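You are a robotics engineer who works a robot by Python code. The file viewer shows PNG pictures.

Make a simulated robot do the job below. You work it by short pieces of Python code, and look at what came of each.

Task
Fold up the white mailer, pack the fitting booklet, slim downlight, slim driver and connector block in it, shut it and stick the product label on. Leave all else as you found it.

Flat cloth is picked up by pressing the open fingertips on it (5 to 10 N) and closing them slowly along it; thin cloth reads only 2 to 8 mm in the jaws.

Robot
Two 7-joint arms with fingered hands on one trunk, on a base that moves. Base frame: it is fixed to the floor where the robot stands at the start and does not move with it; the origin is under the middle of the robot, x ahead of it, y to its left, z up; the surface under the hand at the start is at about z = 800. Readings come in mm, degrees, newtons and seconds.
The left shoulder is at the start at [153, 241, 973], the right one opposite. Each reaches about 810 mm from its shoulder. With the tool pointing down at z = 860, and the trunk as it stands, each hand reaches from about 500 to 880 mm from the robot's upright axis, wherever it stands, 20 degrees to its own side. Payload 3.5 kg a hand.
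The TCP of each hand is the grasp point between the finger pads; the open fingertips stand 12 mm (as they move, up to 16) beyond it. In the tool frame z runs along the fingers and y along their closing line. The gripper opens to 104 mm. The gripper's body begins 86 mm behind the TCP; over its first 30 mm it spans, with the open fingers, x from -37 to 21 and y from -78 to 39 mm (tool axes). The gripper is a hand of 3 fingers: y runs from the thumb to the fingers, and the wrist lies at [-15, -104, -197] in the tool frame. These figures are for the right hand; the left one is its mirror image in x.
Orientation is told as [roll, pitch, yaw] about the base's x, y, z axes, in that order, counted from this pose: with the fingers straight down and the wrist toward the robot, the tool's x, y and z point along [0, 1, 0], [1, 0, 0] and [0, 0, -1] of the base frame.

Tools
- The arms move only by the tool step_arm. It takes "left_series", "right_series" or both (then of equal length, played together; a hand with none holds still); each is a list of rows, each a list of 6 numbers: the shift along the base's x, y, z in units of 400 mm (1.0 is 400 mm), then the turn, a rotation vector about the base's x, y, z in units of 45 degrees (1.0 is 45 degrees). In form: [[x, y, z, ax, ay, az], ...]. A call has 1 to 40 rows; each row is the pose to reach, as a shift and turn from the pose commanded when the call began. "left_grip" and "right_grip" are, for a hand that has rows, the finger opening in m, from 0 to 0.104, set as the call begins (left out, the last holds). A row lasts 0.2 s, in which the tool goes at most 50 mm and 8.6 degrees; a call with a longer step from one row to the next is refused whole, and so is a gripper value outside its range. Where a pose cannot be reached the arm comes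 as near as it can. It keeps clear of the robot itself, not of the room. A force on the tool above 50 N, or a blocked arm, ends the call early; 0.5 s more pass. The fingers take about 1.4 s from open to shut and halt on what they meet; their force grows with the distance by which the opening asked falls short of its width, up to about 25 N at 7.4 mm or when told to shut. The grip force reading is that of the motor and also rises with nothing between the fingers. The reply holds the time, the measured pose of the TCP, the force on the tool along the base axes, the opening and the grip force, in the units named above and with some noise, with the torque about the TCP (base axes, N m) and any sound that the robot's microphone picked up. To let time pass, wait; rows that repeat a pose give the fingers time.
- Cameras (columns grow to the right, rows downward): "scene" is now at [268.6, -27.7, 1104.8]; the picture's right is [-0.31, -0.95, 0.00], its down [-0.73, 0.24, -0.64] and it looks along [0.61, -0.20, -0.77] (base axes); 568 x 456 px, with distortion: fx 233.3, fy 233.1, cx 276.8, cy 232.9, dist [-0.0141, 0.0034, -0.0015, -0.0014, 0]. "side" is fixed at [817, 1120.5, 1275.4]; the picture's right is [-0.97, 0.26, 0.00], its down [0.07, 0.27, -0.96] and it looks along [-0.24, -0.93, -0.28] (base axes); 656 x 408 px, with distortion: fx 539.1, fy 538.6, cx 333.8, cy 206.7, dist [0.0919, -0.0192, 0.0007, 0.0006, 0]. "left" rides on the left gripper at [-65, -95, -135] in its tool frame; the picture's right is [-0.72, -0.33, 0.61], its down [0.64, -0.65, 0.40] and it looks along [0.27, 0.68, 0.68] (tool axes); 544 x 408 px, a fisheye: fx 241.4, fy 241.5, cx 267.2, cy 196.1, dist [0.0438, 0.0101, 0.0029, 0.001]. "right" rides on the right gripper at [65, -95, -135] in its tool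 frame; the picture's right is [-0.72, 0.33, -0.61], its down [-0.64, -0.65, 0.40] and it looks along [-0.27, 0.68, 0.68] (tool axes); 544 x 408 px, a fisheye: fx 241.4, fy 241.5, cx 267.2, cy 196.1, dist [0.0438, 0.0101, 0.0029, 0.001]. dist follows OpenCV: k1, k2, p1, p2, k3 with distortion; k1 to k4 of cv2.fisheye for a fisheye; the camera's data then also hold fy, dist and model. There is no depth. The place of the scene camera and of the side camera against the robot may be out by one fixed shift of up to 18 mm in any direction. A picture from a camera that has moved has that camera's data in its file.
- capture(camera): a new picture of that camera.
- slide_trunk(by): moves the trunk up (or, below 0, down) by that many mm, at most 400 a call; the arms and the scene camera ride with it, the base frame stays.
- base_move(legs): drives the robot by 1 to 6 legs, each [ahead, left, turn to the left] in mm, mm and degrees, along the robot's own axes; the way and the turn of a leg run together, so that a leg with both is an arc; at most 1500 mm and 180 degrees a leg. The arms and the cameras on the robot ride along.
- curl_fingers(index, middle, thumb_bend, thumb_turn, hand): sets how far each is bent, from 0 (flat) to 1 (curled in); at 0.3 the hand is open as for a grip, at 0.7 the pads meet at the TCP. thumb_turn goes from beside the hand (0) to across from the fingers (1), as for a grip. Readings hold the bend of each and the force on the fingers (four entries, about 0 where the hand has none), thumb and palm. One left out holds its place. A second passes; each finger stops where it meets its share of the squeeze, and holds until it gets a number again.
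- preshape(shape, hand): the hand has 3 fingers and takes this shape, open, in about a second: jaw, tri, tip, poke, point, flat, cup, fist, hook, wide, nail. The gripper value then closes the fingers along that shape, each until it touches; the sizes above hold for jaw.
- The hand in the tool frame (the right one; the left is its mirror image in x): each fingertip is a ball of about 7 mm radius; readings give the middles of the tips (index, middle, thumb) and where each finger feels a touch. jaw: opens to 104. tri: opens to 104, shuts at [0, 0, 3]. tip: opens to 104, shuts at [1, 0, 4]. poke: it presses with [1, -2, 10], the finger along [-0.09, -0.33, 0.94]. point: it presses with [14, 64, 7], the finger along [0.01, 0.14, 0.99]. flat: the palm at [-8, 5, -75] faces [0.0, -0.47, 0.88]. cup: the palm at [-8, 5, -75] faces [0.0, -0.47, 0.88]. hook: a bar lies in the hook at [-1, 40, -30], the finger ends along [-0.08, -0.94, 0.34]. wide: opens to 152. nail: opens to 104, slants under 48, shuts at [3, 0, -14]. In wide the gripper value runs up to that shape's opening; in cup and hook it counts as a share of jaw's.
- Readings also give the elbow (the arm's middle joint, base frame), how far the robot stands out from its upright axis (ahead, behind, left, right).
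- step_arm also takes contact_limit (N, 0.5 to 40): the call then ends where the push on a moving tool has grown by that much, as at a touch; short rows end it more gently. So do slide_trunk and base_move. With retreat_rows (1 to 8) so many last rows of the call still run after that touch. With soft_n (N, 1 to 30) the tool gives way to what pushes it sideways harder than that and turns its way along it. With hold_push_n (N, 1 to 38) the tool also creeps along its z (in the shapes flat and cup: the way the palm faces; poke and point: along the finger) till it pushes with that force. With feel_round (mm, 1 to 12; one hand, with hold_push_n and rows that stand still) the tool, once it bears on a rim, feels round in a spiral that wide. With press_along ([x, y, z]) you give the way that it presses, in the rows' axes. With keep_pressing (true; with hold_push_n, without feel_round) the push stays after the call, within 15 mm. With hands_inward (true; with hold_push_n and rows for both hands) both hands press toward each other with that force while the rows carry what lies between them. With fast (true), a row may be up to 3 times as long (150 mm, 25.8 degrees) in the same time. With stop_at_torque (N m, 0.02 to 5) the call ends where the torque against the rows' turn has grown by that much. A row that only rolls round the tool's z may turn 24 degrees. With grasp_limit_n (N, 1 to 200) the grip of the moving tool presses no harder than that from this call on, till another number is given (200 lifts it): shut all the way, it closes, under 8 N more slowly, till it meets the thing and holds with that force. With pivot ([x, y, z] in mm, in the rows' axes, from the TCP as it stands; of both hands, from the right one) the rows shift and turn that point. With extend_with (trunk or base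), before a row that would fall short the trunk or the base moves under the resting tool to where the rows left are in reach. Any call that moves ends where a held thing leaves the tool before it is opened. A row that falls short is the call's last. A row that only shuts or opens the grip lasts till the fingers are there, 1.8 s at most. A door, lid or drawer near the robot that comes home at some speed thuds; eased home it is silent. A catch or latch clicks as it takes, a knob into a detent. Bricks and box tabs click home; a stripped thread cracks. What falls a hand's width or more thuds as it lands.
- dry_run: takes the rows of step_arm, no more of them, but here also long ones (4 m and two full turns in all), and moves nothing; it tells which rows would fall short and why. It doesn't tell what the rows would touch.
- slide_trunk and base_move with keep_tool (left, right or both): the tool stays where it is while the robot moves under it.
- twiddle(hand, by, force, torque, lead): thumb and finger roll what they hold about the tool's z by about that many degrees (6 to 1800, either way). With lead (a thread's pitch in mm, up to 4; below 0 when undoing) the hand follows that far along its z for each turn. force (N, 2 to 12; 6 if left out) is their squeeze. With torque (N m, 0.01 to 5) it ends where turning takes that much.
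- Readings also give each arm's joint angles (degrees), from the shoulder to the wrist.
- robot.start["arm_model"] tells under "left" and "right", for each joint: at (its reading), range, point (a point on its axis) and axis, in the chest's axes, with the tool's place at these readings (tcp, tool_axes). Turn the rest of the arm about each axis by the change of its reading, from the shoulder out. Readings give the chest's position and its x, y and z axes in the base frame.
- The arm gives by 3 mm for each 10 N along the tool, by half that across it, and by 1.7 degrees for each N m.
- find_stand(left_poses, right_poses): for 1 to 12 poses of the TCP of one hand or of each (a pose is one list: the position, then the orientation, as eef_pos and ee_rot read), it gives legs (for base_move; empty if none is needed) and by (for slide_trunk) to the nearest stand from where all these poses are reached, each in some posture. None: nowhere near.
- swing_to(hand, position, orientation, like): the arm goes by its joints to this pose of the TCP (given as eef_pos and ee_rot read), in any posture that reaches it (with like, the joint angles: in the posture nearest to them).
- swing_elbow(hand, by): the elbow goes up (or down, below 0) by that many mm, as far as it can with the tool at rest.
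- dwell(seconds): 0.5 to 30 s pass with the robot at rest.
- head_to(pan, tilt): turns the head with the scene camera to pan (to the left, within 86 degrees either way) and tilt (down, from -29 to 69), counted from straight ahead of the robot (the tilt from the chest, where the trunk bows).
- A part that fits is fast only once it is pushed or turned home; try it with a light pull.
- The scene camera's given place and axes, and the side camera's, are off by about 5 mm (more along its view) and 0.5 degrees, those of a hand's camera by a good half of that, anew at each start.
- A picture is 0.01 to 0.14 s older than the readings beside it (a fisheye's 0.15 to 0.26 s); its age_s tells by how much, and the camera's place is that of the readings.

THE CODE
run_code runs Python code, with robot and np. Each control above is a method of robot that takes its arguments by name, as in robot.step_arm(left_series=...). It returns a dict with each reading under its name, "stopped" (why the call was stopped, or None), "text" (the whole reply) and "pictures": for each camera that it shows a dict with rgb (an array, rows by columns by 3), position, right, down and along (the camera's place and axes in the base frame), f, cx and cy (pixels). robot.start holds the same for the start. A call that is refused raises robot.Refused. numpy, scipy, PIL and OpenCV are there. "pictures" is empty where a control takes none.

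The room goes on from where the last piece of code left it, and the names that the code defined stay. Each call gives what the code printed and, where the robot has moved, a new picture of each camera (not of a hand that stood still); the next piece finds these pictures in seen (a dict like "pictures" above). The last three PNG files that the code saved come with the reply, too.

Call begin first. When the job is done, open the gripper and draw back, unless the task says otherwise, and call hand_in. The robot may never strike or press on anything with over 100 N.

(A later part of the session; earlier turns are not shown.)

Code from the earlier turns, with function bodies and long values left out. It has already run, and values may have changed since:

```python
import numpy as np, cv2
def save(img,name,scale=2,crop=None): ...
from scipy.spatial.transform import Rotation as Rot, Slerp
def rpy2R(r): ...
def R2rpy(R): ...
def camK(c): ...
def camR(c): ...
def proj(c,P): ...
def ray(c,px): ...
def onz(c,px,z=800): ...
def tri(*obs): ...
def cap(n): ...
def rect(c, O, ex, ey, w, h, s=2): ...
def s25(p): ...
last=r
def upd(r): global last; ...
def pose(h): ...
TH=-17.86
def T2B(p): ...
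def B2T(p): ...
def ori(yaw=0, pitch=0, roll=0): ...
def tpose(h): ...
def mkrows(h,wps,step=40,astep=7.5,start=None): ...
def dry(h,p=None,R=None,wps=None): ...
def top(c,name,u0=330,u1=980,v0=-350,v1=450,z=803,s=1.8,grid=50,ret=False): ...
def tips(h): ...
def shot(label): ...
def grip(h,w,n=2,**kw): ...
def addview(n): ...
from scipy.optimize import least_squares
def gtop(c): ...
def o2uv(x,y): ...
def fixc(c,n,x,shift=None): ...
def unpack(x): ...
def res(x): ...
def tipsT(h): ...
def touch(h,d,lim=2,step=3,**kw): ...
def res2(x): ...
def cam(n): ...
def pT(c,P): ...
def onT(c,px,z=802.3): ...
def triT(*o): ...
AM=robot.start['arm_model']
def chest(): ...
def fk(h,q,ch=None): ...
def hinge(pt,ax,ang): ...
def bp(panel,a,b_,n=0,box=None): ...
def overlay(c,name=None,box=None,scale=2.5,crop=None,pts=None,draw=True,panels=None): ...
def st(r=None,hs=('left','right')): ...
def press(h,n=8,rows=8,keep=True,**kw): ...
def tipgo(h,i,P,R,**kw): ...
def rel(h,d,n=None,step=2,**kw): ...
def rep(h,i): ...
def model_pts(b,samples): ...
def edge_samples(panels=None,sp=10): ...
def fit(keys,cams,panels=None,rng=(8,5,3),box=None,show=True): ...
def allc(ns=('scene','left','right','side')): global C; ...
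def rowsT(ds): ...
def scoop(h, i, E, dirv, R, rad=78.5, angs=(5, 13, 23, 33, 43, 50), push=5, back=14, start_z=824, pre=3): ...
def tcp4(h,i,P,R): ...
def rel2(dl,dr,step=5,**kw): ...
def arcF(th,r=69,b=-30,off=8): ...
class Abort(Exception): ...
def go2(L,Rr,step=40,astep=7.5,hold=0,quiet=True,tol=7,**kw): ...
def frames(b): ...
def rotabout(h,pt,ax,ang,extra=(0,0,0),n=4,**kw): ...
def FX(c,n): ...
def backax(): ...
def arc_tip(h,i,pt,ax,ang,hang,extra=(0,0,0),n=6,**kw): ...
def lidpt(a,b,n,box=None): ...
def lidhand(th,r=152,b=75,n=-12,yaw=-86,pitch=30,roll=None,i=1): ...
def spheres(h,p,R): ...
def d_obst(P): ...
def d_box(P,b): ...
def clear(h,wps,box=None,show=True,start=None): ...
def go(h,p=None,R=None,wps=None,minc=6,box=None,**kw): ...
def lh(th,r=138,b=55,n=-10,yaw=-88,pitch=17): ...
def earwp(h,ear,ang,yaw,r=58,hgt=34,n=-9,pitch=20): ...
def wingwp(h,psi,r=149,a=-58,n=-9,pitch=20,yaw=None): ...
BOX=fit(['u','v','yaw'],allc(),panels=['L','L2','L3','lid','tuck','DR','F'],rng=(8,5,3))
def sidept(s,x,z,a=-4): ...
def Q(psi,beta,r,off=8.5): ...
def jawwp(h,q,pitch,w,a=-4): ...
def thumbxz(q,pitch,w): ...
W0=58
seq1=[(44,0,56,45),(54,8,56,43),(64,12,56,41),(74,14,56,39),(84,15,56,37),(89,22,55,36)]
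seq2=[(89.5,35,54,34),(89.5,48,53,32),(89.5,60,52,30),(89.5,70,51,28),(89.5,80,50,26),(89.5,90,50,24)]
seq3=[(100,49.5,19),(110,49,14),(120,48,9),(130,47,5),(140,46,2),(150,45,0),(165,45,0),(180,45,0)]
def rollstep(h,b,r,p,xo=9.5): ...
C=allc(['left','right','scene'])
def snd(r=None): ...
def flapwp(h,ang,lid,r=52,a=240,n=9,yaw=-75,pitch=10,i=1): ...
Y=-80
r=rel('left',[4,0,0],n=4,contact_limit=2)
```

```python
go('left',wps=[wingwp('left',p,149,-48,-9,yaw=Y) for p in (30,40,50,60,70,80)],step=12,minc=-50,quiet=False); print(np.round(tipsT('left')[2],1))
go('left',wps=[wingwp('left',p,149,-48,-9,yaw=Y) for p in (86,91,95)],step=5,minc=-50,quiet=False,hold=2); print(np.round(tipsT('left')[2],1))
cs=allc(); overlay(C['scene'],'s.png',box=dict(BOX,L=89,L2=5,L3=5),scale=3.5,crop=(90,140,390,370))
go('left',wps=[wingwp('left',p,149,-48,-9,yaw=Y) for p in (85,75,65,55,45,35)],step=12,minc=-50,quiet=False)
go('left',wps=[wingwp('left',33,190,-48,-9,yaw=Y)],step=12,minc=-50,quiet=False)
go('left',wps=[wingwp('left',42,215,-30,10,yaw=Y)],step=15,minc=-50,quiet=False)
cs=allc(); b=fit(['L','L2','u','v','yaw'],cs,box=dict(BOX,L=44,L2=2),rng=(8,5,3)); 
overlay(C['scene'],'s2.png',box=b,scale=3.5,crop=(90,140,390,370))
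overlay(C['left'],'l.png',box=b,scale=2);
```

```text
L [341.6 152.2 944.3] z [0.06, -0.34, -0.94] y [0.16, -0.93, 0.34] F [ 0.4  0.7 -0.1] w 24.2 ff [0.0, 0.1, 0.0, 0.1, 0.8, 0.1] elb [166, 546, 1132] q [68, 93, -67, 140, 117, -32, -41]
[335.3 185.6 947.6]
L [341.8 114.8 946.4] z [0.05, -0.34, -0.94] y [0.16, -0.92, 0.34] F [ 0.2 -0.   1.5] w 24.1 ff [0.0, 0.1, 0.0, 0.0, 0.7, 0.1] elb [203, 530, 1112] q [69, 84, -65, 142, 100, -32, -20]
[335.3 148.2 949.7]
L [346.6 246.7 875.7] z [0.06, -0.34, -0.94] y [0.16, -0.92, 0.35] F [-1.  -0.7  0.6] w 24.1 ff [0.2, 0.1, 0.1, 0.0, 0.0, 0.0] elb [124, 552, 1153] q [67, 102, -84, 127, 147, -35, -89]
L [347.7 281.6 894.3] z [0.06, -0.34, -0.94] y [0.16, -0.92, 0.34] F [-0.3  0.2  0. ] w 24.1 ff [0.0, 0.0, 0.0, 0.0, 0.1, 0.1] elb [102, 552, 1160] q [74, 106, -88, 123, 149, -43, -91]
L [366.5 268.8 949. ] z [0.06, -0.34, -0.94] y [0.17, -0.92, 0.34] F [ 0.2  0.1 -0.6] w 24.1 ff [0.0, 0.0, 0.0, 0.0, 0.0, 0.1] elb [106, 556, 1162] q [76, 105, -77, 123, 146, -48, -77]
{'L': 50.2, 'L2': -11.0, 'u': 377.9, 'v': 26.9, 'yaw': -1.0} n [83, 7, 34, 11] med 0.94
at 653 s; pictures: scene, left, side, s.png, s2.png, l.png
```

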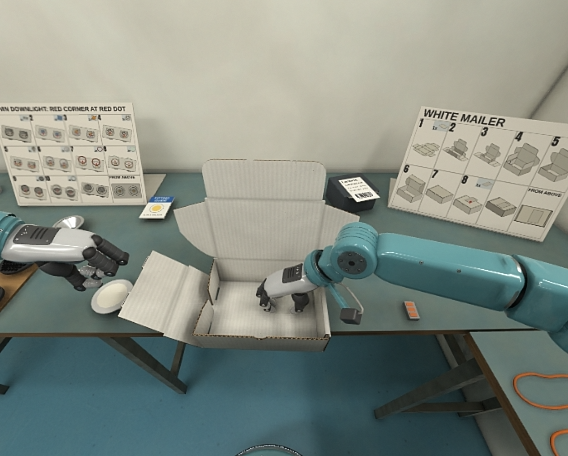

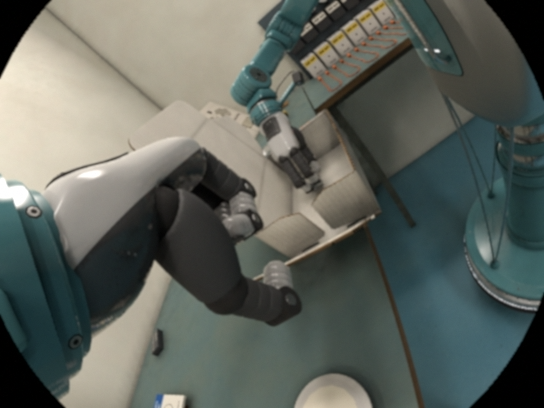

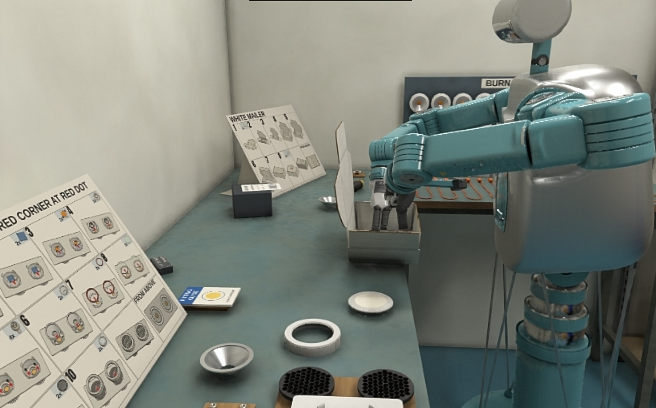

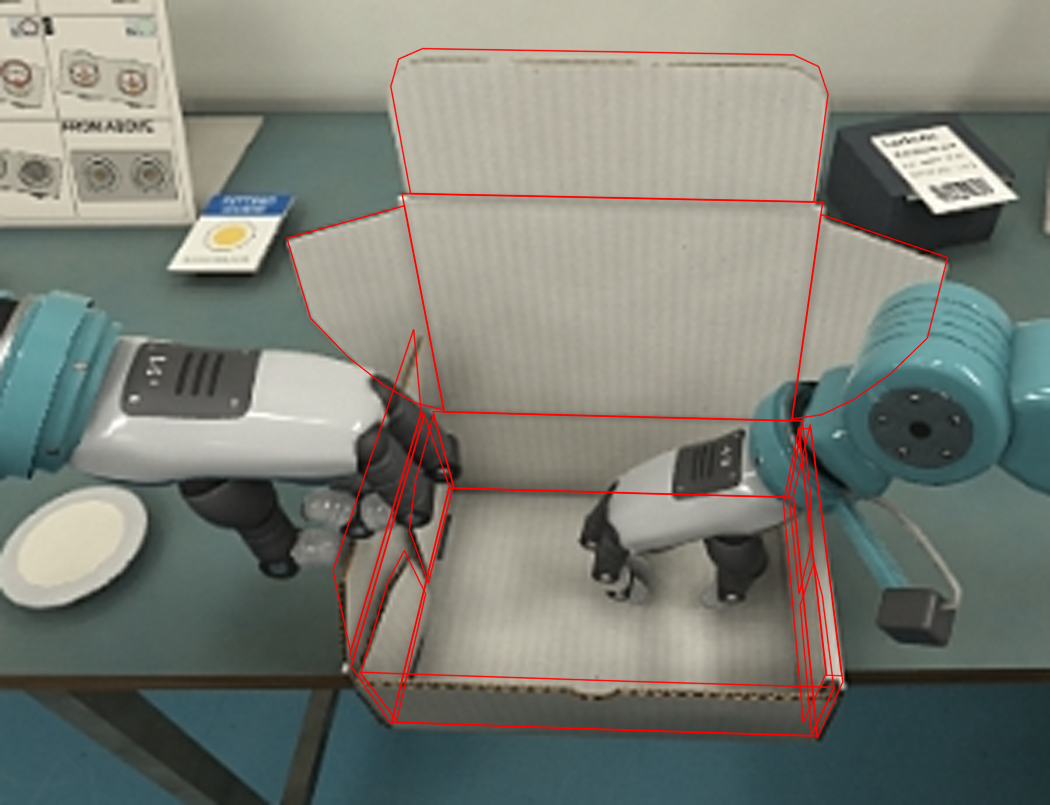

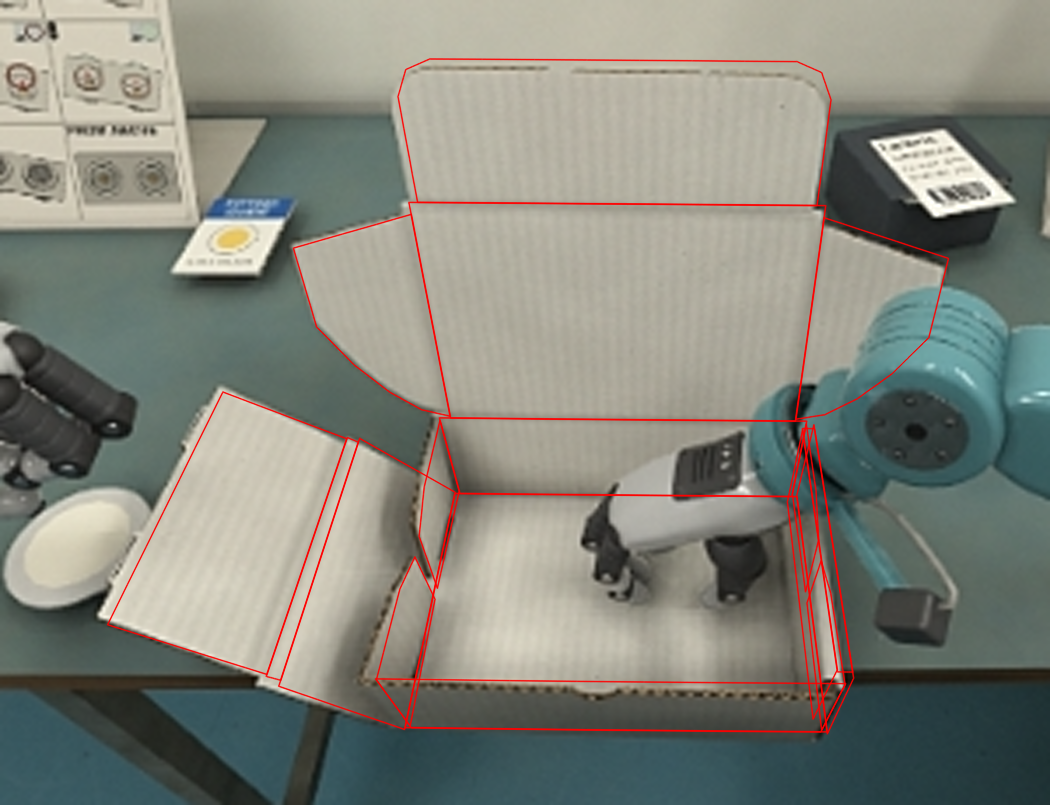

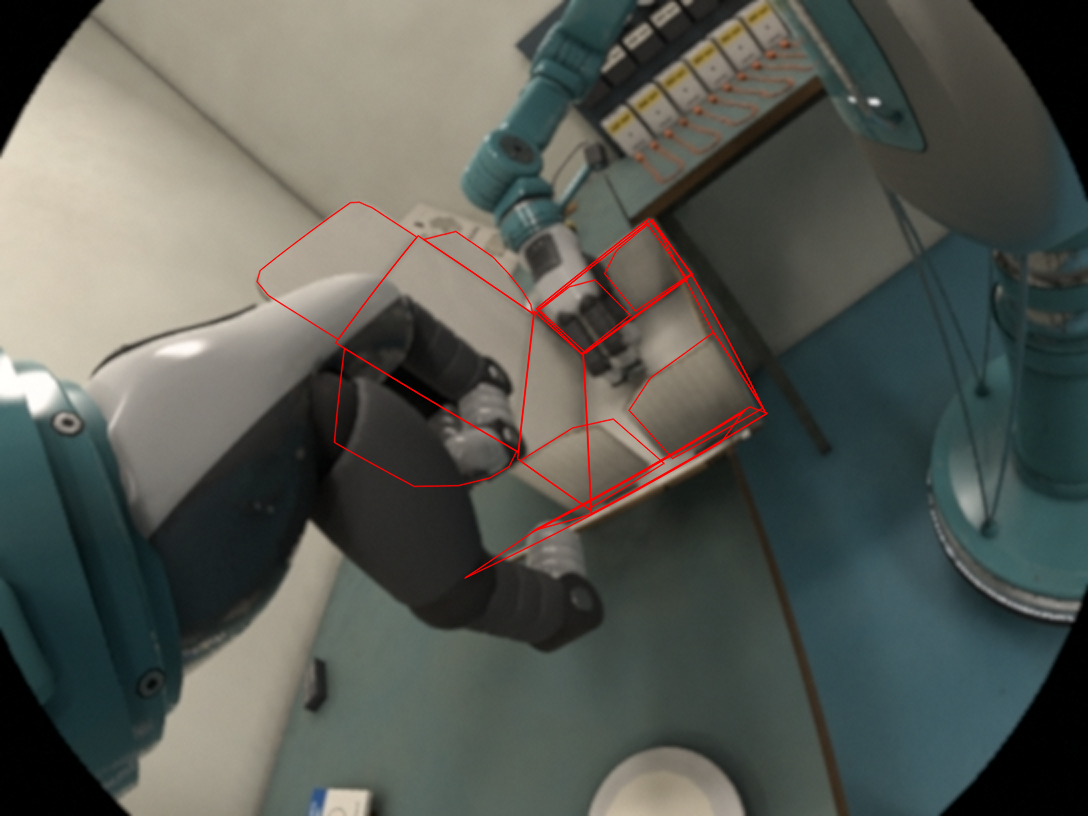

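```python
b=fit(['L'],cs,box=dict(BOX,L=45,L2=0),rng=(6,4,3),panels=['L','L2','L3'])
BOX.update(L=b['L'])
go('left',[366,330,950],ori(-85,30),step=20,box=BOX)
upd(robot.preshape(shape='jaw',hand='left')); grip('left',W0,6); print(tips('left'))
q0=Q(44,0,56); wA=jawwp('left',(q0[0]-45,q0[1]+8),45,W0)
W=[wA]+[jawwp('left',Q(p,b_,r),pi,W0) for p,b_,r,pi in seq1+seq2]
print(np.round(wA[0]),clear('left',[wA],box=BOX,show=False))
print(dry('left',wps=W)['text'][:300])
go('left',wps=[wA],step=20,box=BOX,quiet=False)
```

```text
{'L': 42.9} n [27, 2] med 0.26
[[ -5.9  36.2   4.4]
 [ 12.2  35.9   4.2]
 [ -0.3 -36.9   2.9]]
[384. 332. 880.] [(('wrist', 'ring'), np.float64(73.64209192842185)), (('wrist', 'grille'), np.float64(75.05240354098859)), (('ring', 'ring'), np.float64(79.80797814170651))]
left hand would fall short: row 3, 4, 5, 6, 7, 8, 9, 10, 11 (row 3: joint 3, 5 at its end (1 is at the shoulder); short by 24.0 mm and 5.0 degrees; another posture of the arm reaches the last pose; with extend_with the robot looks for a place from which the rows are in reach)
left fingertips at the 
Traceback (most recent call last):
  File "code98", line 9, in <module>
    go('left',wps=[wA],step=20,box=BOX,quiet=False)
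    ~~^^^^^^^^^^^^^^^^^^^^^^^^^^^^^^^^^^^^^^^^^^^^^
  File "code59", line 50, in go
    return _go(h,wps=wps,**kw)
  File "code30", line 10, in go
    if 'every row is in reach' not in d: raise Abort(d)
                                         ^^^^^^^^^^^^^^
Abort: left hand would fall short: row 3, 4 (row 3: joint 3, 5 at its end (1 is at the shoulder); short by 5.0 mm and 1.0 degrees; another posture of the arm reaches the last pose; with extend_with the robot looks for a place from which the rows are in reach)
left fingertips at the last pose, as now bent (base frame): [[452.0, 175.0, 904.0], [468.0, 169.0, 904.0], [476.0, 222.0, 853.0]]
at 657 s; pictures: scene, left, side
```

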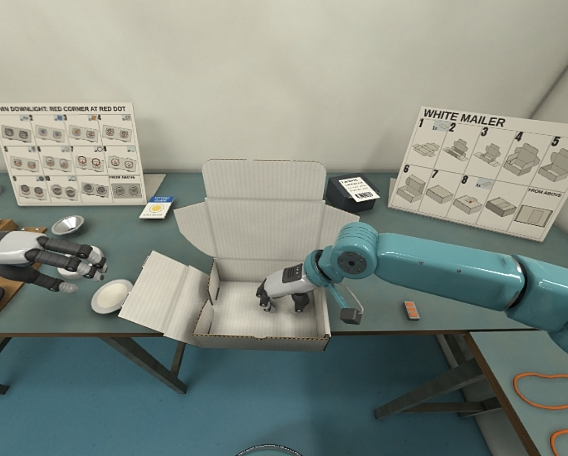

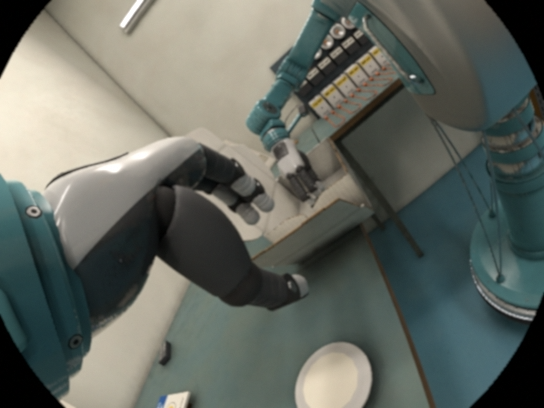

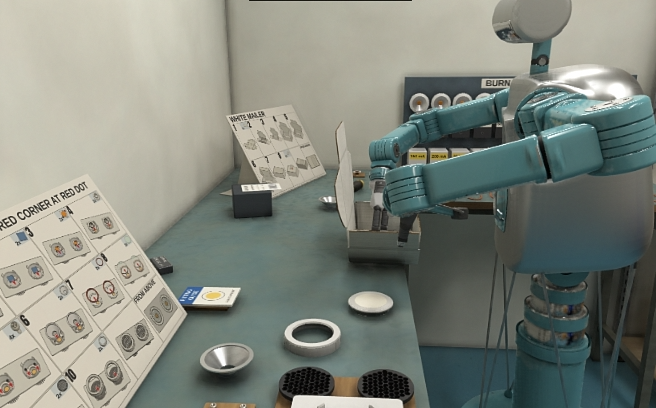

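```python
st(last,('left',))
print([j['range'] for j in robot.start['arm_model']['left']['joints']] if 'joints' in robot.start['arm_model']['left'] else robot.start['arm_model']['left'])
upd(robot.swing_elbow(hand='left',by=-90)); st(last,('left',))
print(dry('left',wps=W)['text'][:300])
```

```text
L [364.9 328.6 949.7] z [0.04, -0.5, -0.87] y [0.07, -0.87, 0.5] F [-0.7  0.2  0. ] w 58.3 ff [0.1, 0.0, 0.1, 0.0, 0.0, 0.0] elb [98, 550, 1156] q [79, 105, -86, 107, 163, -66, -101]
{'at': [147.63, 34.93, -62.69, 110.68, 99.02, -115.17, 77.53], 'range': [[-66.0, 170.0], [-23.0, 147.0], [-147.0, 147.0], [2.0, 144.0], [-164.0, 164.0], [-115.0, 115.0], [-172.0, 172.0]], 'point': [[20.0, 173.5, 0.0], [20.0, 240.5, 0.0], [59.7, 292.3, 62.7], [149.1, 392.3, 228.2], [136.3, 321.6, 288.2], [86.6, 154.3, 361.5], [133.6, 154.3, 333.1]], 'axis': [[0.0, -1.0, 0.0], [-0.8446, 0.0, 0.5354], [-0.4389, -0.5726, -0.6924], [0.8911, -0.3762, -0.2538], [0.2627, 0.8837, -0.3873], [-0.5051, -0.2161, -0.8356], [-0.8558, 0.0, 0.5173]], 'slides': [False, False, False, False, False, False, False], 'tcp': [256.9, 139.2, 217.3], 'tool_axes': [[-0.0001, 1.0, -0.0001], [0.9282, 0.0001, 0.3722], [0.3722, 0.0, -0.9282]]}
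L [364.2 329.9 949.4] z [0.04, -0.5, -0.87] y [0.07, -0.87, 0.5] F [-0.8  1.1 -0.1] w 58.3 ff [0.0, 0.1, 0.0, 0.0, 0.1, 0.0] elb [86, 549, 1068] q [137, 111, -127, 107, 143, -76, -82]
left hand would fall short: row 3, 4, 5, 6, 7, 8, 9, 10, 11 (row 3: joint 3, 5 at its end (1 is at the shoulder); short by 24.0 mm and 5.0 degrees; another posture of the arm reaches the last pose; with extend_with the robot looks for a place from which the rows are in reach)
left fingertips at the
at 659 s; pictures: scene, side
```

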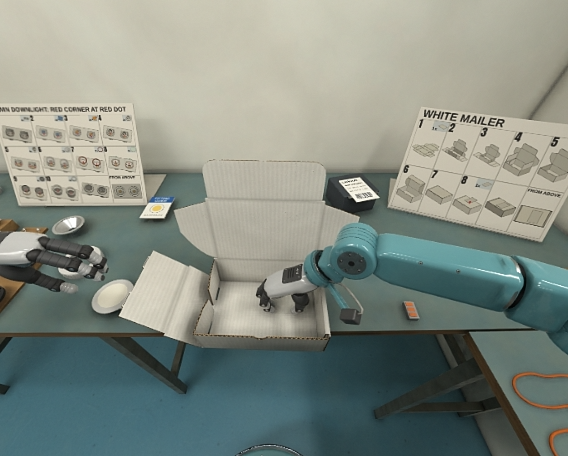

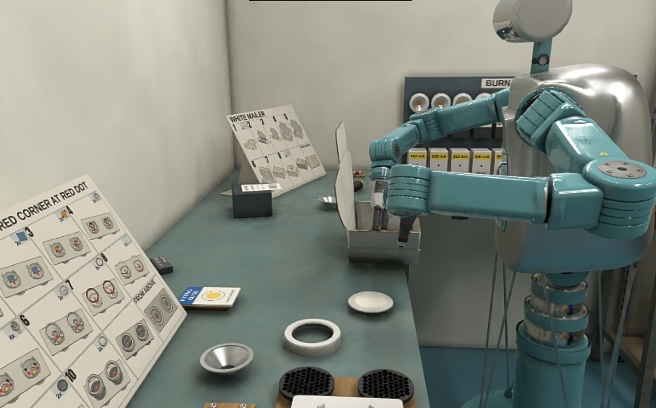

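```python
RB=Rot.from_euler('z',TH,degrees=True).as_matrix()
print(np.round(RB@np.array([1,0,0.]),3),np.round(T2B([1,0,0.]),3))
def ik(h,p,R,q0,w=0.02,ch=None):
    rg=np.array(AM[h]['range']); pb=T2B(p); Rb=RB@R; ch=ch or chest()
    def rs(q):
        pp,RR,_=fk(h,q,ch); return np.r_[(pp-pb)/3,np.degrees(Rot.from_matrix(RR@Rb.T).as_rotvec()),w*(q-q0)]
    q0=np.clip(np.array(q0,float),rg[:,0]+1.01,rg[:,1]-1.01)
    s=least_squares(rs,q0,bounds=(rg[:,0]+1,rg[:,1]-1),max_nfev=60)
    return s.x,np.linalg.norm(s.fun[:6]),min((s.x-rg[:,0]).min(),(rg[:,1]-s.x).min()),B2T(fk(h,s.x,ch)[2][3])
def iks(h,p,R,n=25,seed=0,ch=None):
    rs=np.random.RandomState(seed); rg=np.array(AM[h]['range']); out=[]
    for i in range(n):
        q,e,m,el=ik(h,p,R,rs.uniform(rg[:,0]*0.8,rg[:,1]*0.8),w=0.003,ch=ch)
        if e<0.5: out.append((round(m),np.round(q).astype(int).tolist(),np.round(el).astype(int).tolist()))
    return sorted(out,reverse=True)
for w in (W[0],W[4],W[-1]):
    print(np.round(w[0]))
    for o in iks('left',*w,n=24)[:8]: print('  ',o)
```

```text
[ 1.  -0.3  0. ] [ 1.  -0.3  0. ]
[384. 332. 880.]
   (25, [66, 56, -71, 63, -21, 90, 73], [143, 517, 1035])
   (25, [65, 56, -69, 63, -22, 90, 73], [142, 516, 1033])
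   (25, [64, 55, -66, 63, -23, 90, 74], [141, 515, 1029])
   (23, [59, 54, -57, 63, -28, 92, 77], [138, 511, 1016])
   (22, [55, 52, -49, 63, -33, 93, 80], [136, 506, 1004])
   (20, [53, 51, -44, 63, -36, 95, 82], [135, 502, 997])
   (17, [48, 46, -30, 63, -45, 98, 86], [134, 489, 976])
   (15, [46, 44, -25, 63, -49, 100, 88], [135, 483, 968])
[379. 214. 922.]
   (52, [75, 58, -77, 92, -25, 63, 87], [148, 523, 1060])
   (52, [74, 58, -77, 92, -26, 63, 87], [147, 523, 1059])
   (50, [66, 56, -65, 92, -32, 65, 92], [142, 518, 1039])
   (47, [59, 54, -54, 92, -39, 68, 97], [138, 511, 1016])
   (46, [58, 53, -53, 92, -40, 69, 97], [138, 510, 1014])
   (39, [48, 47, -35, 92, -51, 76, 105], [133, 489, 975])
   (29, [41, 37, -19, 92, 117, -86, -69], [134, 454, 936])
   (23, [39, 30, -11, 92, 111, -92, -66], [138, 429, 917])
[376. 130. 885.]
   (42, [87, 48, -93, 102, -43, 44, 105], [199, 493, 1081])
   (42, [72, 47, -73, 102, -57, 52, 114], [186, 487, 1035])
   (42, [65, 45, -63, 102, -63, 57, 118], [180, 480, 1011])
   (42, [64, 45, -62, 102, -64, 58, 118], [179, 479, 1009])
   (41, [97, 47, -106, 102, -31, 40, 96], [208, 490, 1112])
   (34, [44, 28, -29, 102, -85, 81, 125], [160, 414, 922])
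   (33, [44, 28, -28, 102, 94, -82, -55], [160, 411, 920])
   (31, [43, 27, -27, 102, 93, -84, -54], [160, 407, 916])
at 659 s; pictures: none, as the robot has not moved
```

```python
def jpath(h,q1,box=BOX,n=12,q0=None):
    q0=np.array(last[h+'_joint angles'] if q0 is None else q0); out=[]
    for i in range(n+1):
        q=q0+(np.array(q1)-q0)*i/n; p,R,pts=fk(h,q); p=B2T(p); R=RB.T@R
        c=clear(h,[(p,R)],box=box,start=(p,R),show=False)[0]
        dt=min([*d_obst(p).values(),*d_box(p,box).values()])
        out.append((np.round(p).astype(int).tolist(),round(dt),c[0],round(c[1])))
    return out
def swing(h,p,R,like=None):
    M=RB@R@np.array([[0,1,0],[1,0,0],[0,0,-1.]]).T
    rpy=Rot.from_matrix(M).as_euler('xyz',degrees=True)
    a=dict(hand=h,position=[float(x) for x in T2B(p)],orientation=[float(x) for x in rpy])
    if like is not None: a['like']=[float(x) for x in like]
    r=upd(robot.swing_to(**a)); st(r,(h,)); return r
p,R=tpose('left'); print(Rot.from_matrix(RB@R@np.array([[0,1,0],[1,0,0],[0,0,-1.]]).T).as_euler('xyz',degrees=True),last['left_ee_rot'])
pS=W[0][0]+[0,10,70]
q,e,m,el=ik('left',pS,W[0][1],[55,52,-49,63,147,-93,-100]); print(q,e,m,el)
for o in jpath('left',q): print(o)
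```

```text
[   0.   -29.8 -103.3] [0.0, -29.8, -103.3]
[ 59.7  57.  -46.8  69.6 149.9 -93.2 -91.4] 0.007315465448566048 14.062282285021837 [ 129.4  522.3 1031.4]
([247, 426, 949], 172, ('palm2', 'box.L3'), 213)
([253, 444, 957], 177, ('ring', 'grille'), 225)
([262, 455, 966], 181, ('ring', 'grille'), 232)
([275, 460, 975], 184, ('palm2', 'box.L3'), 238)
([290, 458, 982], 187, ('palm2', 'box.L3'), 237)
([306, 452, 986], 188, ('palm2', 'box.L3'), 233)
([322, 440, 988], 184, ('palm2', 'box.L3'), 226)
([338, 425, 987], 172, ('palm2', 'box.L3'), 217)
([352, 408, 984], 156, ('palm2', 'box.L3'), 205)
([364, 390, 979], 138, ('palm2', 'box.L3'), 191)
([373, 373, 971], 119, ('palm2', 'box.L3'), 176)
([380, 356, 962], 100, ('palm2', 'box.L3'), 160)
([384, 342, 950], 82, ('wrist', 'grille'), 137)
at 659 s; pictures: none, as the robot has not moved
```

```python
for h in ('left','right'):
    p,R,pts=fk(h,last[h+'_joint angles']); print(h,np.round(p),last[h+'_eef_pos'],np.round(pts[3]),last[h+'_elbow'],last[h+'_joint angles'])
print(last['chest position'],last['chest axes'])
print(robot.start['left_joint angles'],AM['left']['at']); print(robot.start['right_joint angles'],AM['right']['at'])
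print(AM['right'])
```

```text
left [366. 330. 949.] [447.8, 202.3, 949.4] [  87.  548. 1069.] [249.9, 496.4, 1068.1] [137.4, 111.4, -127.4, 106.8, 142.9, -75.5, -82.3]
right [382.  -7. 814.] [359.7, -125.1, 814.2] [ 241. -354. 1048.] [119.5, -412.6, 1049.1] [83.5, 20.7, -92.2, 97.8, 83.6, -48.2, -18.6]
[22.1, 15.6, 1139.5] [[0.851, -0.4912, -0.1859], [0.4999, 0.8661, 0.0001], [0.161, -0.0931, 0.9826]]
[147.6, 34.9, -62.7, 110.7, 99.0, -115.2, 77.5] [147.63, 34.93, -62.69, 110.68, 99.02, -115.17, 77.53]
[132.3, 56.2, -51.4, 126.8, 97.6, -115.2, 69.1] [132.29, 56.23, -51.43, 126.75, 97.62, -115.16, 69.09]
{'at': [132.29, 56.23, -51.43, 126.75, 97.62, -115.16, 69.09], 'range': [[-66.0, 170.0], [-23.0, 147.0], [-147.0, 147.0], [2.0, 144.0], [-164.0, 164.0], [-115.0, 115.0], [-172.0, 172.0]], 'point': [[20.0, -173.5, 0.0], [20.0, -240.5, 0.0], [57.2, -315.7, 33.8], [145.8, -478.8, 138.6], [138.7, -415.1, 206.9], [101.5, -255.0, 300.8], [148.5, -255.0, 272.3]], 'axis': [[0.0, -1.0, 0.0], [0.6729, 0.0, -0.7398], [0.4112, -0.8313, 0.374], [-0.9095, -0.3466, 0.2296], [-0.197, 0.8456, 0.4962], [0.4834, -0.3565, 0.7995], [0.8558, 0.0, -0.5174]], 'slides': [False, False, False, False, False, False, False], 'tcp': [271.8, -239.9, 156.6], 'tool_axes': [[-0.0002, 1.0, -0.0003], [0.9282, 0.0003, 0.3721], [0.3721, -0.0002, -0.9282]]}
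at 659 s; pictures: none, as the robot has not moved
```

```python
def ik(h,p,R,q0,w=0.02,ch=None):
    rg=np.array(AM[h]['range']); ch=ch or chest()
    def rs(q):
        pp,RR,_=fk(h,q,ch); return np.r_[(pp-p)/3,np.degrees(Rot.from_matrix(RR@R.T).as_rotvec()),w*(q-q0)]
    q0=np.clip(np.array(q0,float),rg[:,0]+1.01,rg[:,1]-1.01)
    s=least_squares(rs,q0,bounds=(rg[:,0]+1,rg[:,1]-1),max_nfev=60)
    return s.x,np.linalg.norm(s.fun[:6]),min((s.x-rg[:,0]).min(),(rg[:,1]-s.x).min()),fk(h,s.x,ch)[2][3]
def jpath(h,q1,box=BOX,n=12,q0=None):
    q0=np.array(last[h+'_joint angles'] if q0 is None else q0); out=[]
    for i in range(n+1):
        q=q0+(np.array(q1)-q0)*i/n; p,R,pts=fk(h,q)
        c=clear(h,[(p,R)],box=box,start=(p,R),show=False)[0]
        dt=min([*d_obst(p).values(),*d_box(p,box).values()])
        out.append((np.round(p).astype(int).tolist(),round(dt),c[0],round(c[1])))
    return out
for w in (W[0],W[1],W[4],W[-1]):
    print(np.round(w[0]))
    for o in iks('left',*w,n=24)[:9]: print('  ',o)
```

```text
[384. 332. 880.]
   (33, [56, 88, -82, 83, -1, 82, 54], [180, 539, 1110])
   (33, [15, 86, -38, 83, -4, 82, 57], [174, 540, 1101])
   (33, [4, 85, -25, 83, -6, 82, 59], [170, 541, 1094])
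   (32, [-2, 83, -17, 83, -8, 83, 60], [166, 541, 1088])
   (22, [-44, 105, 1, 83, 17, 84, 39], [224, 521, 1157])
   (21, [-45, 100, 7, 83, 12, 83, 43], [211, 529, 1145])
   (18, [-1, 54, 19, 83, 137, -97, -91], [131, 498, 965])
   (16, [-47, 116, -11, 83, -148, -90, -153], [265, 493, 1181])
   (11, [5, 45, 26, 83, 127, -104, -84], [138, 470, 931])
[382. 287. 872.]
   (42, [55, 86, -81, 90, -1, 73, 54], [184, 538, 1105])
   (42, [18, 85, -41, 90, -5, 73, 58], [176, 539, 1093])
   (42, [17, 85, -40, 90, -5, 73, 58], [175, 539, 1092])
   (41, [6, 83, -26, 90, -8, 74, 60], [170, 539, 1084])
   (41, [2, 82, -21, 90, -10, 74, 62], [166, 539, 1078])
   (41, [-1, 80, -16, 90, -12, 74, 63], [163, 539, 1072])
   (38, [-6, 73, -3, 90, -21, 77, 71], [147, 534, 1041])
   (27, [-3, 54, 14, 90, 137, -87, -91], [127, 498, 963])
   (19, [-47, 108, 2, 90, 22, 77, 34], [240, 512, 1163])
[379. 214. 922.]
   (34, [64, 89, -78, 110, -11, 55, 72], [177, 541, 1122])
   (34, [23, 89, -37, 110, -12, 55, 72], [176, 541, 1119])
   (34, [19, 89, -33, 110, -12, 55, 73], [176, 541, 1119])
   (34, [9, 88, -22, 110, -12, 55, 73], [175, 542, 1116])
   (34, [4, 47, 17, 110, 123, -81, -68], [138, 474, 936])
   (34, [0, 87, -12, 110, -14, 55, 75], [173, 542, 1112])
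   (34, [0, 56, 12, 110, 130, -73, -74], [138, 502, 972])
   (34, [-7, 83, -2, 110, -20, 57, 80], [165, 542, 1092])
   (34, [-21, 100, 0, 110, 3, 54, 59], [198, 533, 1163])
[376. 130. 885.]
   (23, [74, 77, -83, 121, -47, 36, 108], [230, 516, 1096])
   (23, [62, 77, -70, 121, -51, 38, 111], [225, 517, 1083])
   (23, [45, 74, -51, 121, -57, 42, 116], [217, 515, 1061])
   (23, [39, 73, -44, 121, -59, 44, 118], [214, 514, 1051])
   (23, [35, 71, -38, 121, -61, 46, 119], [211, 512, 1042])
   (23, [20, 58, -15, 121, 107, -60, -53], [191, 488, 977])
   (23, [17, 50, -8, 121, 101, -68, -51], [183, 467, 945])
   (23, [17, 31, 5, 121, 91, -89, -49], [173, 397, 884])
   (23, [17, 31, 5, 121, 91, -89, -49], [172, 395, 883])
at 659 s; pictures: none, as the robot has not moved
```

```python
pS=np.array([365,340,1000.])
for like in ([-1,54,19,83,137,-97,-91],[56,88,-82,83,-1,82,54],[100,100,-110,95,-15,75,75]):
    q,e,m,el=ik('left',pS,ori(-90,38),like); print(np.round(q),round(e,2),round(m),np.round(el))
    for o in jpath('left',q,n=10): print('   ',o)
```

```text
[ -8.  59.  42. 100. 138. -96. -68.] 0.03 19 [118. 519. 996.]
    ([366, 330, 949], 71, ('palm2', 'box.L3'), 129)
    ([372, 346, 972], 97, ('palm2', 'box.L3'), 153)
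    ([381, 343, 992], 109, ('palm2', 'box.L3'), 167)
    ([389, 327, 1007], 111, ('palm2', 'box.DL'), 170)
    ([395, 303, 1017], 110, ('palm2', 'box.DL'), 156)
    ([397, 280, 1021], 110, ('palm2', 'box.DL'), 145)
    ([397, 263, 1023], 111, ('palm2', 'box.DL'), 140)
    ([394, 259, 1023], 111, ('palm2', 'box.DL'), 140)
    ([390, 270, 1018], 106, ('palm2', 'box.DL'), 148)
    ([382, 298, 1010], 102, ('palm2', 'box.L3'), 167)
    ([365, 340, 1000], 112, ('palm2', 'box.L3'), 178)
[ 60. 105. -69. 100.  -5.  78.  73.] 0.02 37 [ 115.  551. 1179.]
    ([366, 330, 949], 71, ('palm2', 'box.L3'), 129)
    ([417, 379, 914], 96, ('palm2', 'box.L3'), 133)
    ([466, 438, 905], 81, ('palm2', 'ring'), 145)
    ([509, 491, 924], 96, ('palm2', 'ring'), 158)
    ([545, 522, 966], 138, ('cam', 'ring'), 180)
    ([567, 521, 1017], 189, ('cam', 'ring'), 181)
    ([572, 487, 1059], 232, ('cam', 'ring'), 189)
    ([553, 432, 1079], 250, ('cam', 'ring'), 199)
    ([509, 377, 1070], 188, ('cam', 'down'), 205)
    ([443, 341, 1039], 147, ('palm2', 'box.L3'), 205)
    ([365, 340, 1000], 112, ('palm2', 'box.L3'), 178)
[ 104.  104. -100.  100.  -16.   80.   85.] 0.01 35 [ 103.  555. 1128.]
    ([366, 330, 949], 71, ('palm2', 'box.L3'), 129)
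    ([424, 373, 916], 98, ('palm2', 'box.L3'), 130)
    ([480, 426, 910], 88, ('palm2', 'ring'), 150)
    ([529, 473, 935], 107, ('palm2', 'ring'), 167)
    ([565, 500, 982], 154, ('cam', 'ring'), 178)
    ([584, 496, 1038], 212, ('cam', 'ring'), 183)
    ([580, 461, 1085], 259, ('cam', 'ring'), 193)
    ([552, 409, 1104], 239, ('cam', 'box.L3'), 200)
    ([502, 359, 1091], 181, ('cam', 'box.L3'), 204)
    ([437, 331, 1050], 148, ('palm2', 'box.L3'), 209)
    ([365, 340, 1000], 112, ('palm2', 'box.L3'), 178)
at 659 s; pictures: none, as the robot has not moved
```

```python
go('left',[365,345,985],ori(-85,30),step=20,box=BOX)
swing('left',pS,ori(-90,38),[-8,59,42,100,138,-96,-68])
W2=W+[jawwp('left',Q(89.5,b_,r),p,(Q(89.5,b_,r)[0]+9.5)/np.cos(np.radians(p))-14) for b_,r,p in seq3]
print(dry('left',wps=W2)['text'][:300])
```

```text
L [365.  340.8 999.2] z [0.0, -0.62, -0.79] y [0.0, -0.79, 0.62] F [-1.   0.6  0.2] w 57.6 ff [0.0, 0.1, 0.0, 0.0, 0.0, 0.0] elb [114, 527, 1006] q [-12, 61, 43, 100, 141, -93, -70]
every row is in reach
left fingertips at the last pose, as now bent (base frame): [[385.0, -8.0, 837.0], [401.0, -14.0, 837.0], [416.0, 58.0, 838.0]]
at 665 s; pictures: scene, left, side
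```

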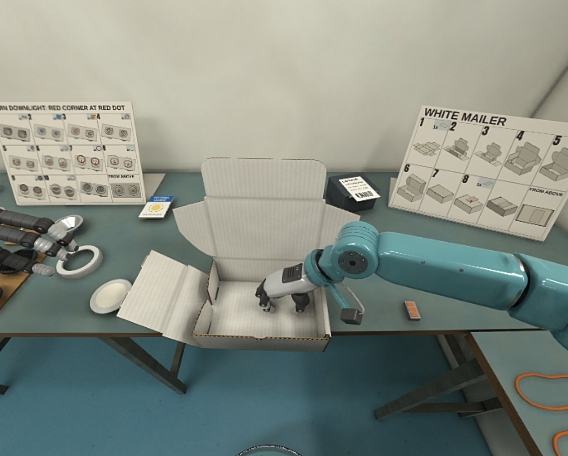

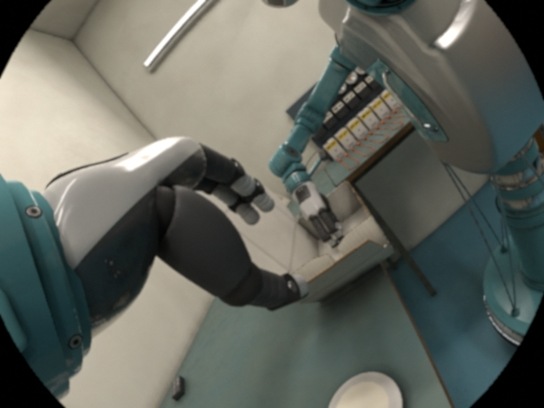

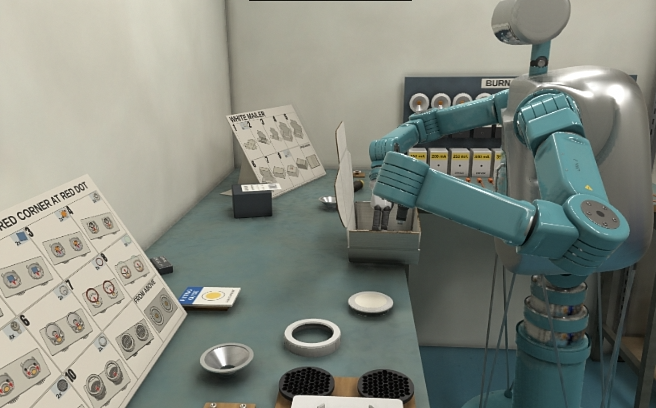

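```python
go('left',wps=[(W[0][0]+[0,5,50],W[0][1]),W[0]],step=15,box=BOX,quiet=False)
go('left',wps=W[1:7],step=8,astep=3,minc=-50,quiet=False)
cs=allc(); b=dict(BOX,L=89,L2=11,L3=11)
overlay(C['scene'],'s2.png',box=b,scale=3.5,crop=(90,140,390,370))
overlay(C['right'],'r.png',box=b,scale=4,crop=(220,10,430,220));
```

```text
L [384.9 333.1 880.2] z [-0.03, -0.71, -0.71] y [-0.03, -0.71, 0.71] F [-0.5 -0.2  0.1] w 57.6 ff [0.0, 0.1, 0.0, 0.1, 0.1, 0.0] elb [132, 502, 965] q [-1, 56, 18, 83, 138, -96, -92]
L [376.1 167.9 926.2] z [-0.03, -0.59, -0.81] y [-0.04, -0.81, 0.59] F [-1.2  1.9  0.8] w 57.8 ff [1.4, 0.0, 0.0, 0.0, 0.0, 0.1] elb [159, 497, 977] q [7, 58, 3, 117, 125, -65, -67]
at 673 s; pictures: scene, left, side, s2.png, r.png
```

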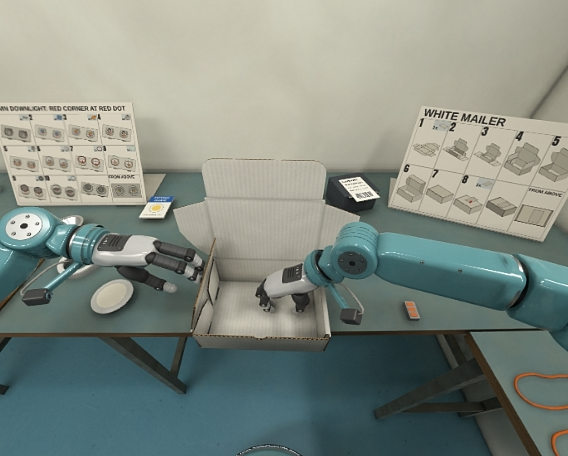

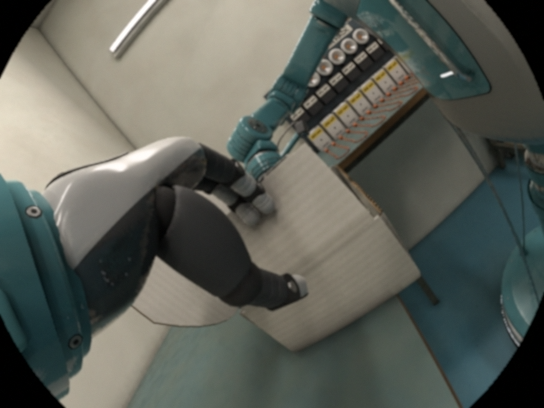

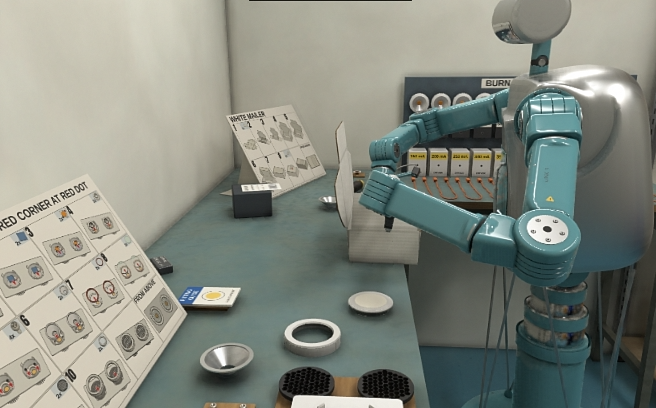

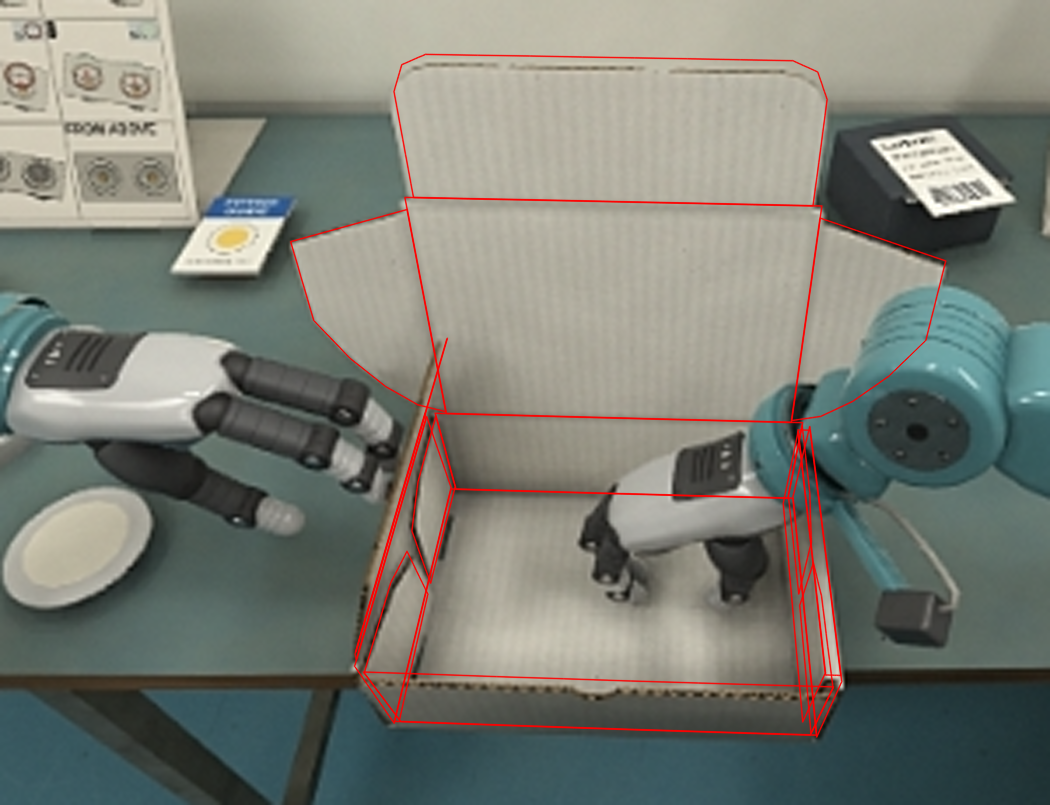

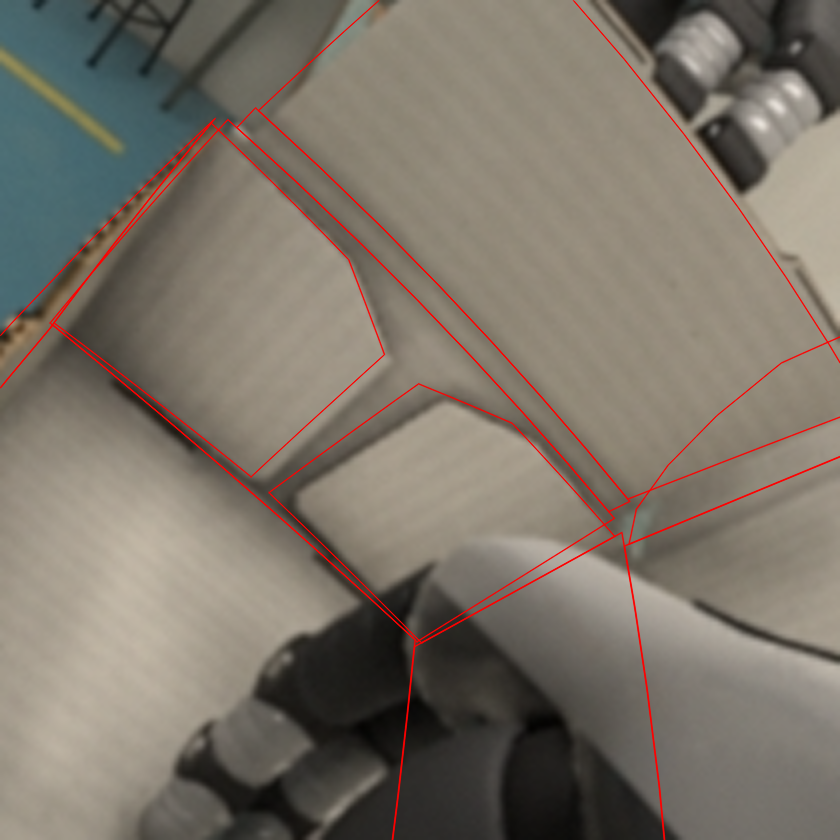

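```python
go('left',wps=W[7:],step=8,astep=3,minc=-50,quiet=False)
cs=allc(); b=dict(BOX,L=89.5,L2=45,L3=45)
overlay(C['scene'],'s2.png',box=b,scale=3.5,crop=(90,140,390,370))
for s in seq3[:4]:
    rollstep('left',*s)
cs=allc(); b=dict(BOX,L=89.5,L2=65,L3=65)
overlay(C['right'],'r.png',box=b,scale=4,crop=(220,10,430,220));
```

```text
L [377.8 130.5 884.7] z [-0.01, -0.41, -0.91] y [-0.04, -0.91, 0.41] F [-0.3  0.2  2.7] w 57.7 ff [0.0, 2.1, 0.1, 0.0, 0.0, 0.1] elb [191, 484, 976] q [20, 59, -15, 121, 108, -60, -54]
L [376.7 127.4 878.3] z [-0.01, -0.32, -0.95] y [-0.03, -0.95, 0.32] F [0.5 0.8 1. ] w 54.3 ff [0.0, 1.5, 0.0, 0.0, 0.1, 0.0] elb [205, 485, 980] q [25, 59, -19, 123, 101, -62, -46]
[[369.8  94.2 886.3]
 [386.3  93.4 885.7]
 [377.9 160.8 863.8]]
L [374.5 129.6 873.8] z [-0.01, -0.25, -0.97] y [-0.03, -0.97, 0.25] F [0.5 0.2 1.3] w 52.6 ff [0.0, 1.4, 0.0, 0.1, 0.0, 0.0] elb [210, 483, 982] q [28, 59, -22, 124, 97, -64, -42]
[[367.3  96.8 878.1]
 [384.1  95.2 878.5]
 [375.8 162.  863. ]]
L [376.  127.7 868.4] z [-0.01, -0.15, -0.99] y [-0.04, -0.99, 0.15] F [ 0.4 -1.3  2.4] w 47.9 ff [0.1, 1.7, 0.1, 0.0, 0.0, 0.0] elb [229, 474, 982] q [34, 58, -27, 125, 91, -68, -37]
[[369.2  97.8 869.5]
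 [385.4  95.7 869. ]
 [378.  157.7 861.7]]
L [375.6 132.  862.9] z [-0.0, -0.08, -1.0] y [-0.04, -1.0, 0.08] F [-0.8 -1.8  2. ] w 43.3 ff [0.0, 1.9, 0.0, 0.0, 0.0, 0.0] elb [233, 468, 983] q [36, 57, -29, 125, 88, -71, -34]
[[368.9 103.3 861.1]
 [385.4 102.7 862. ]
 [377.3 161.2 856.8]]
at 684 s; pictures: scene, left, side, s2.png, r.png
```

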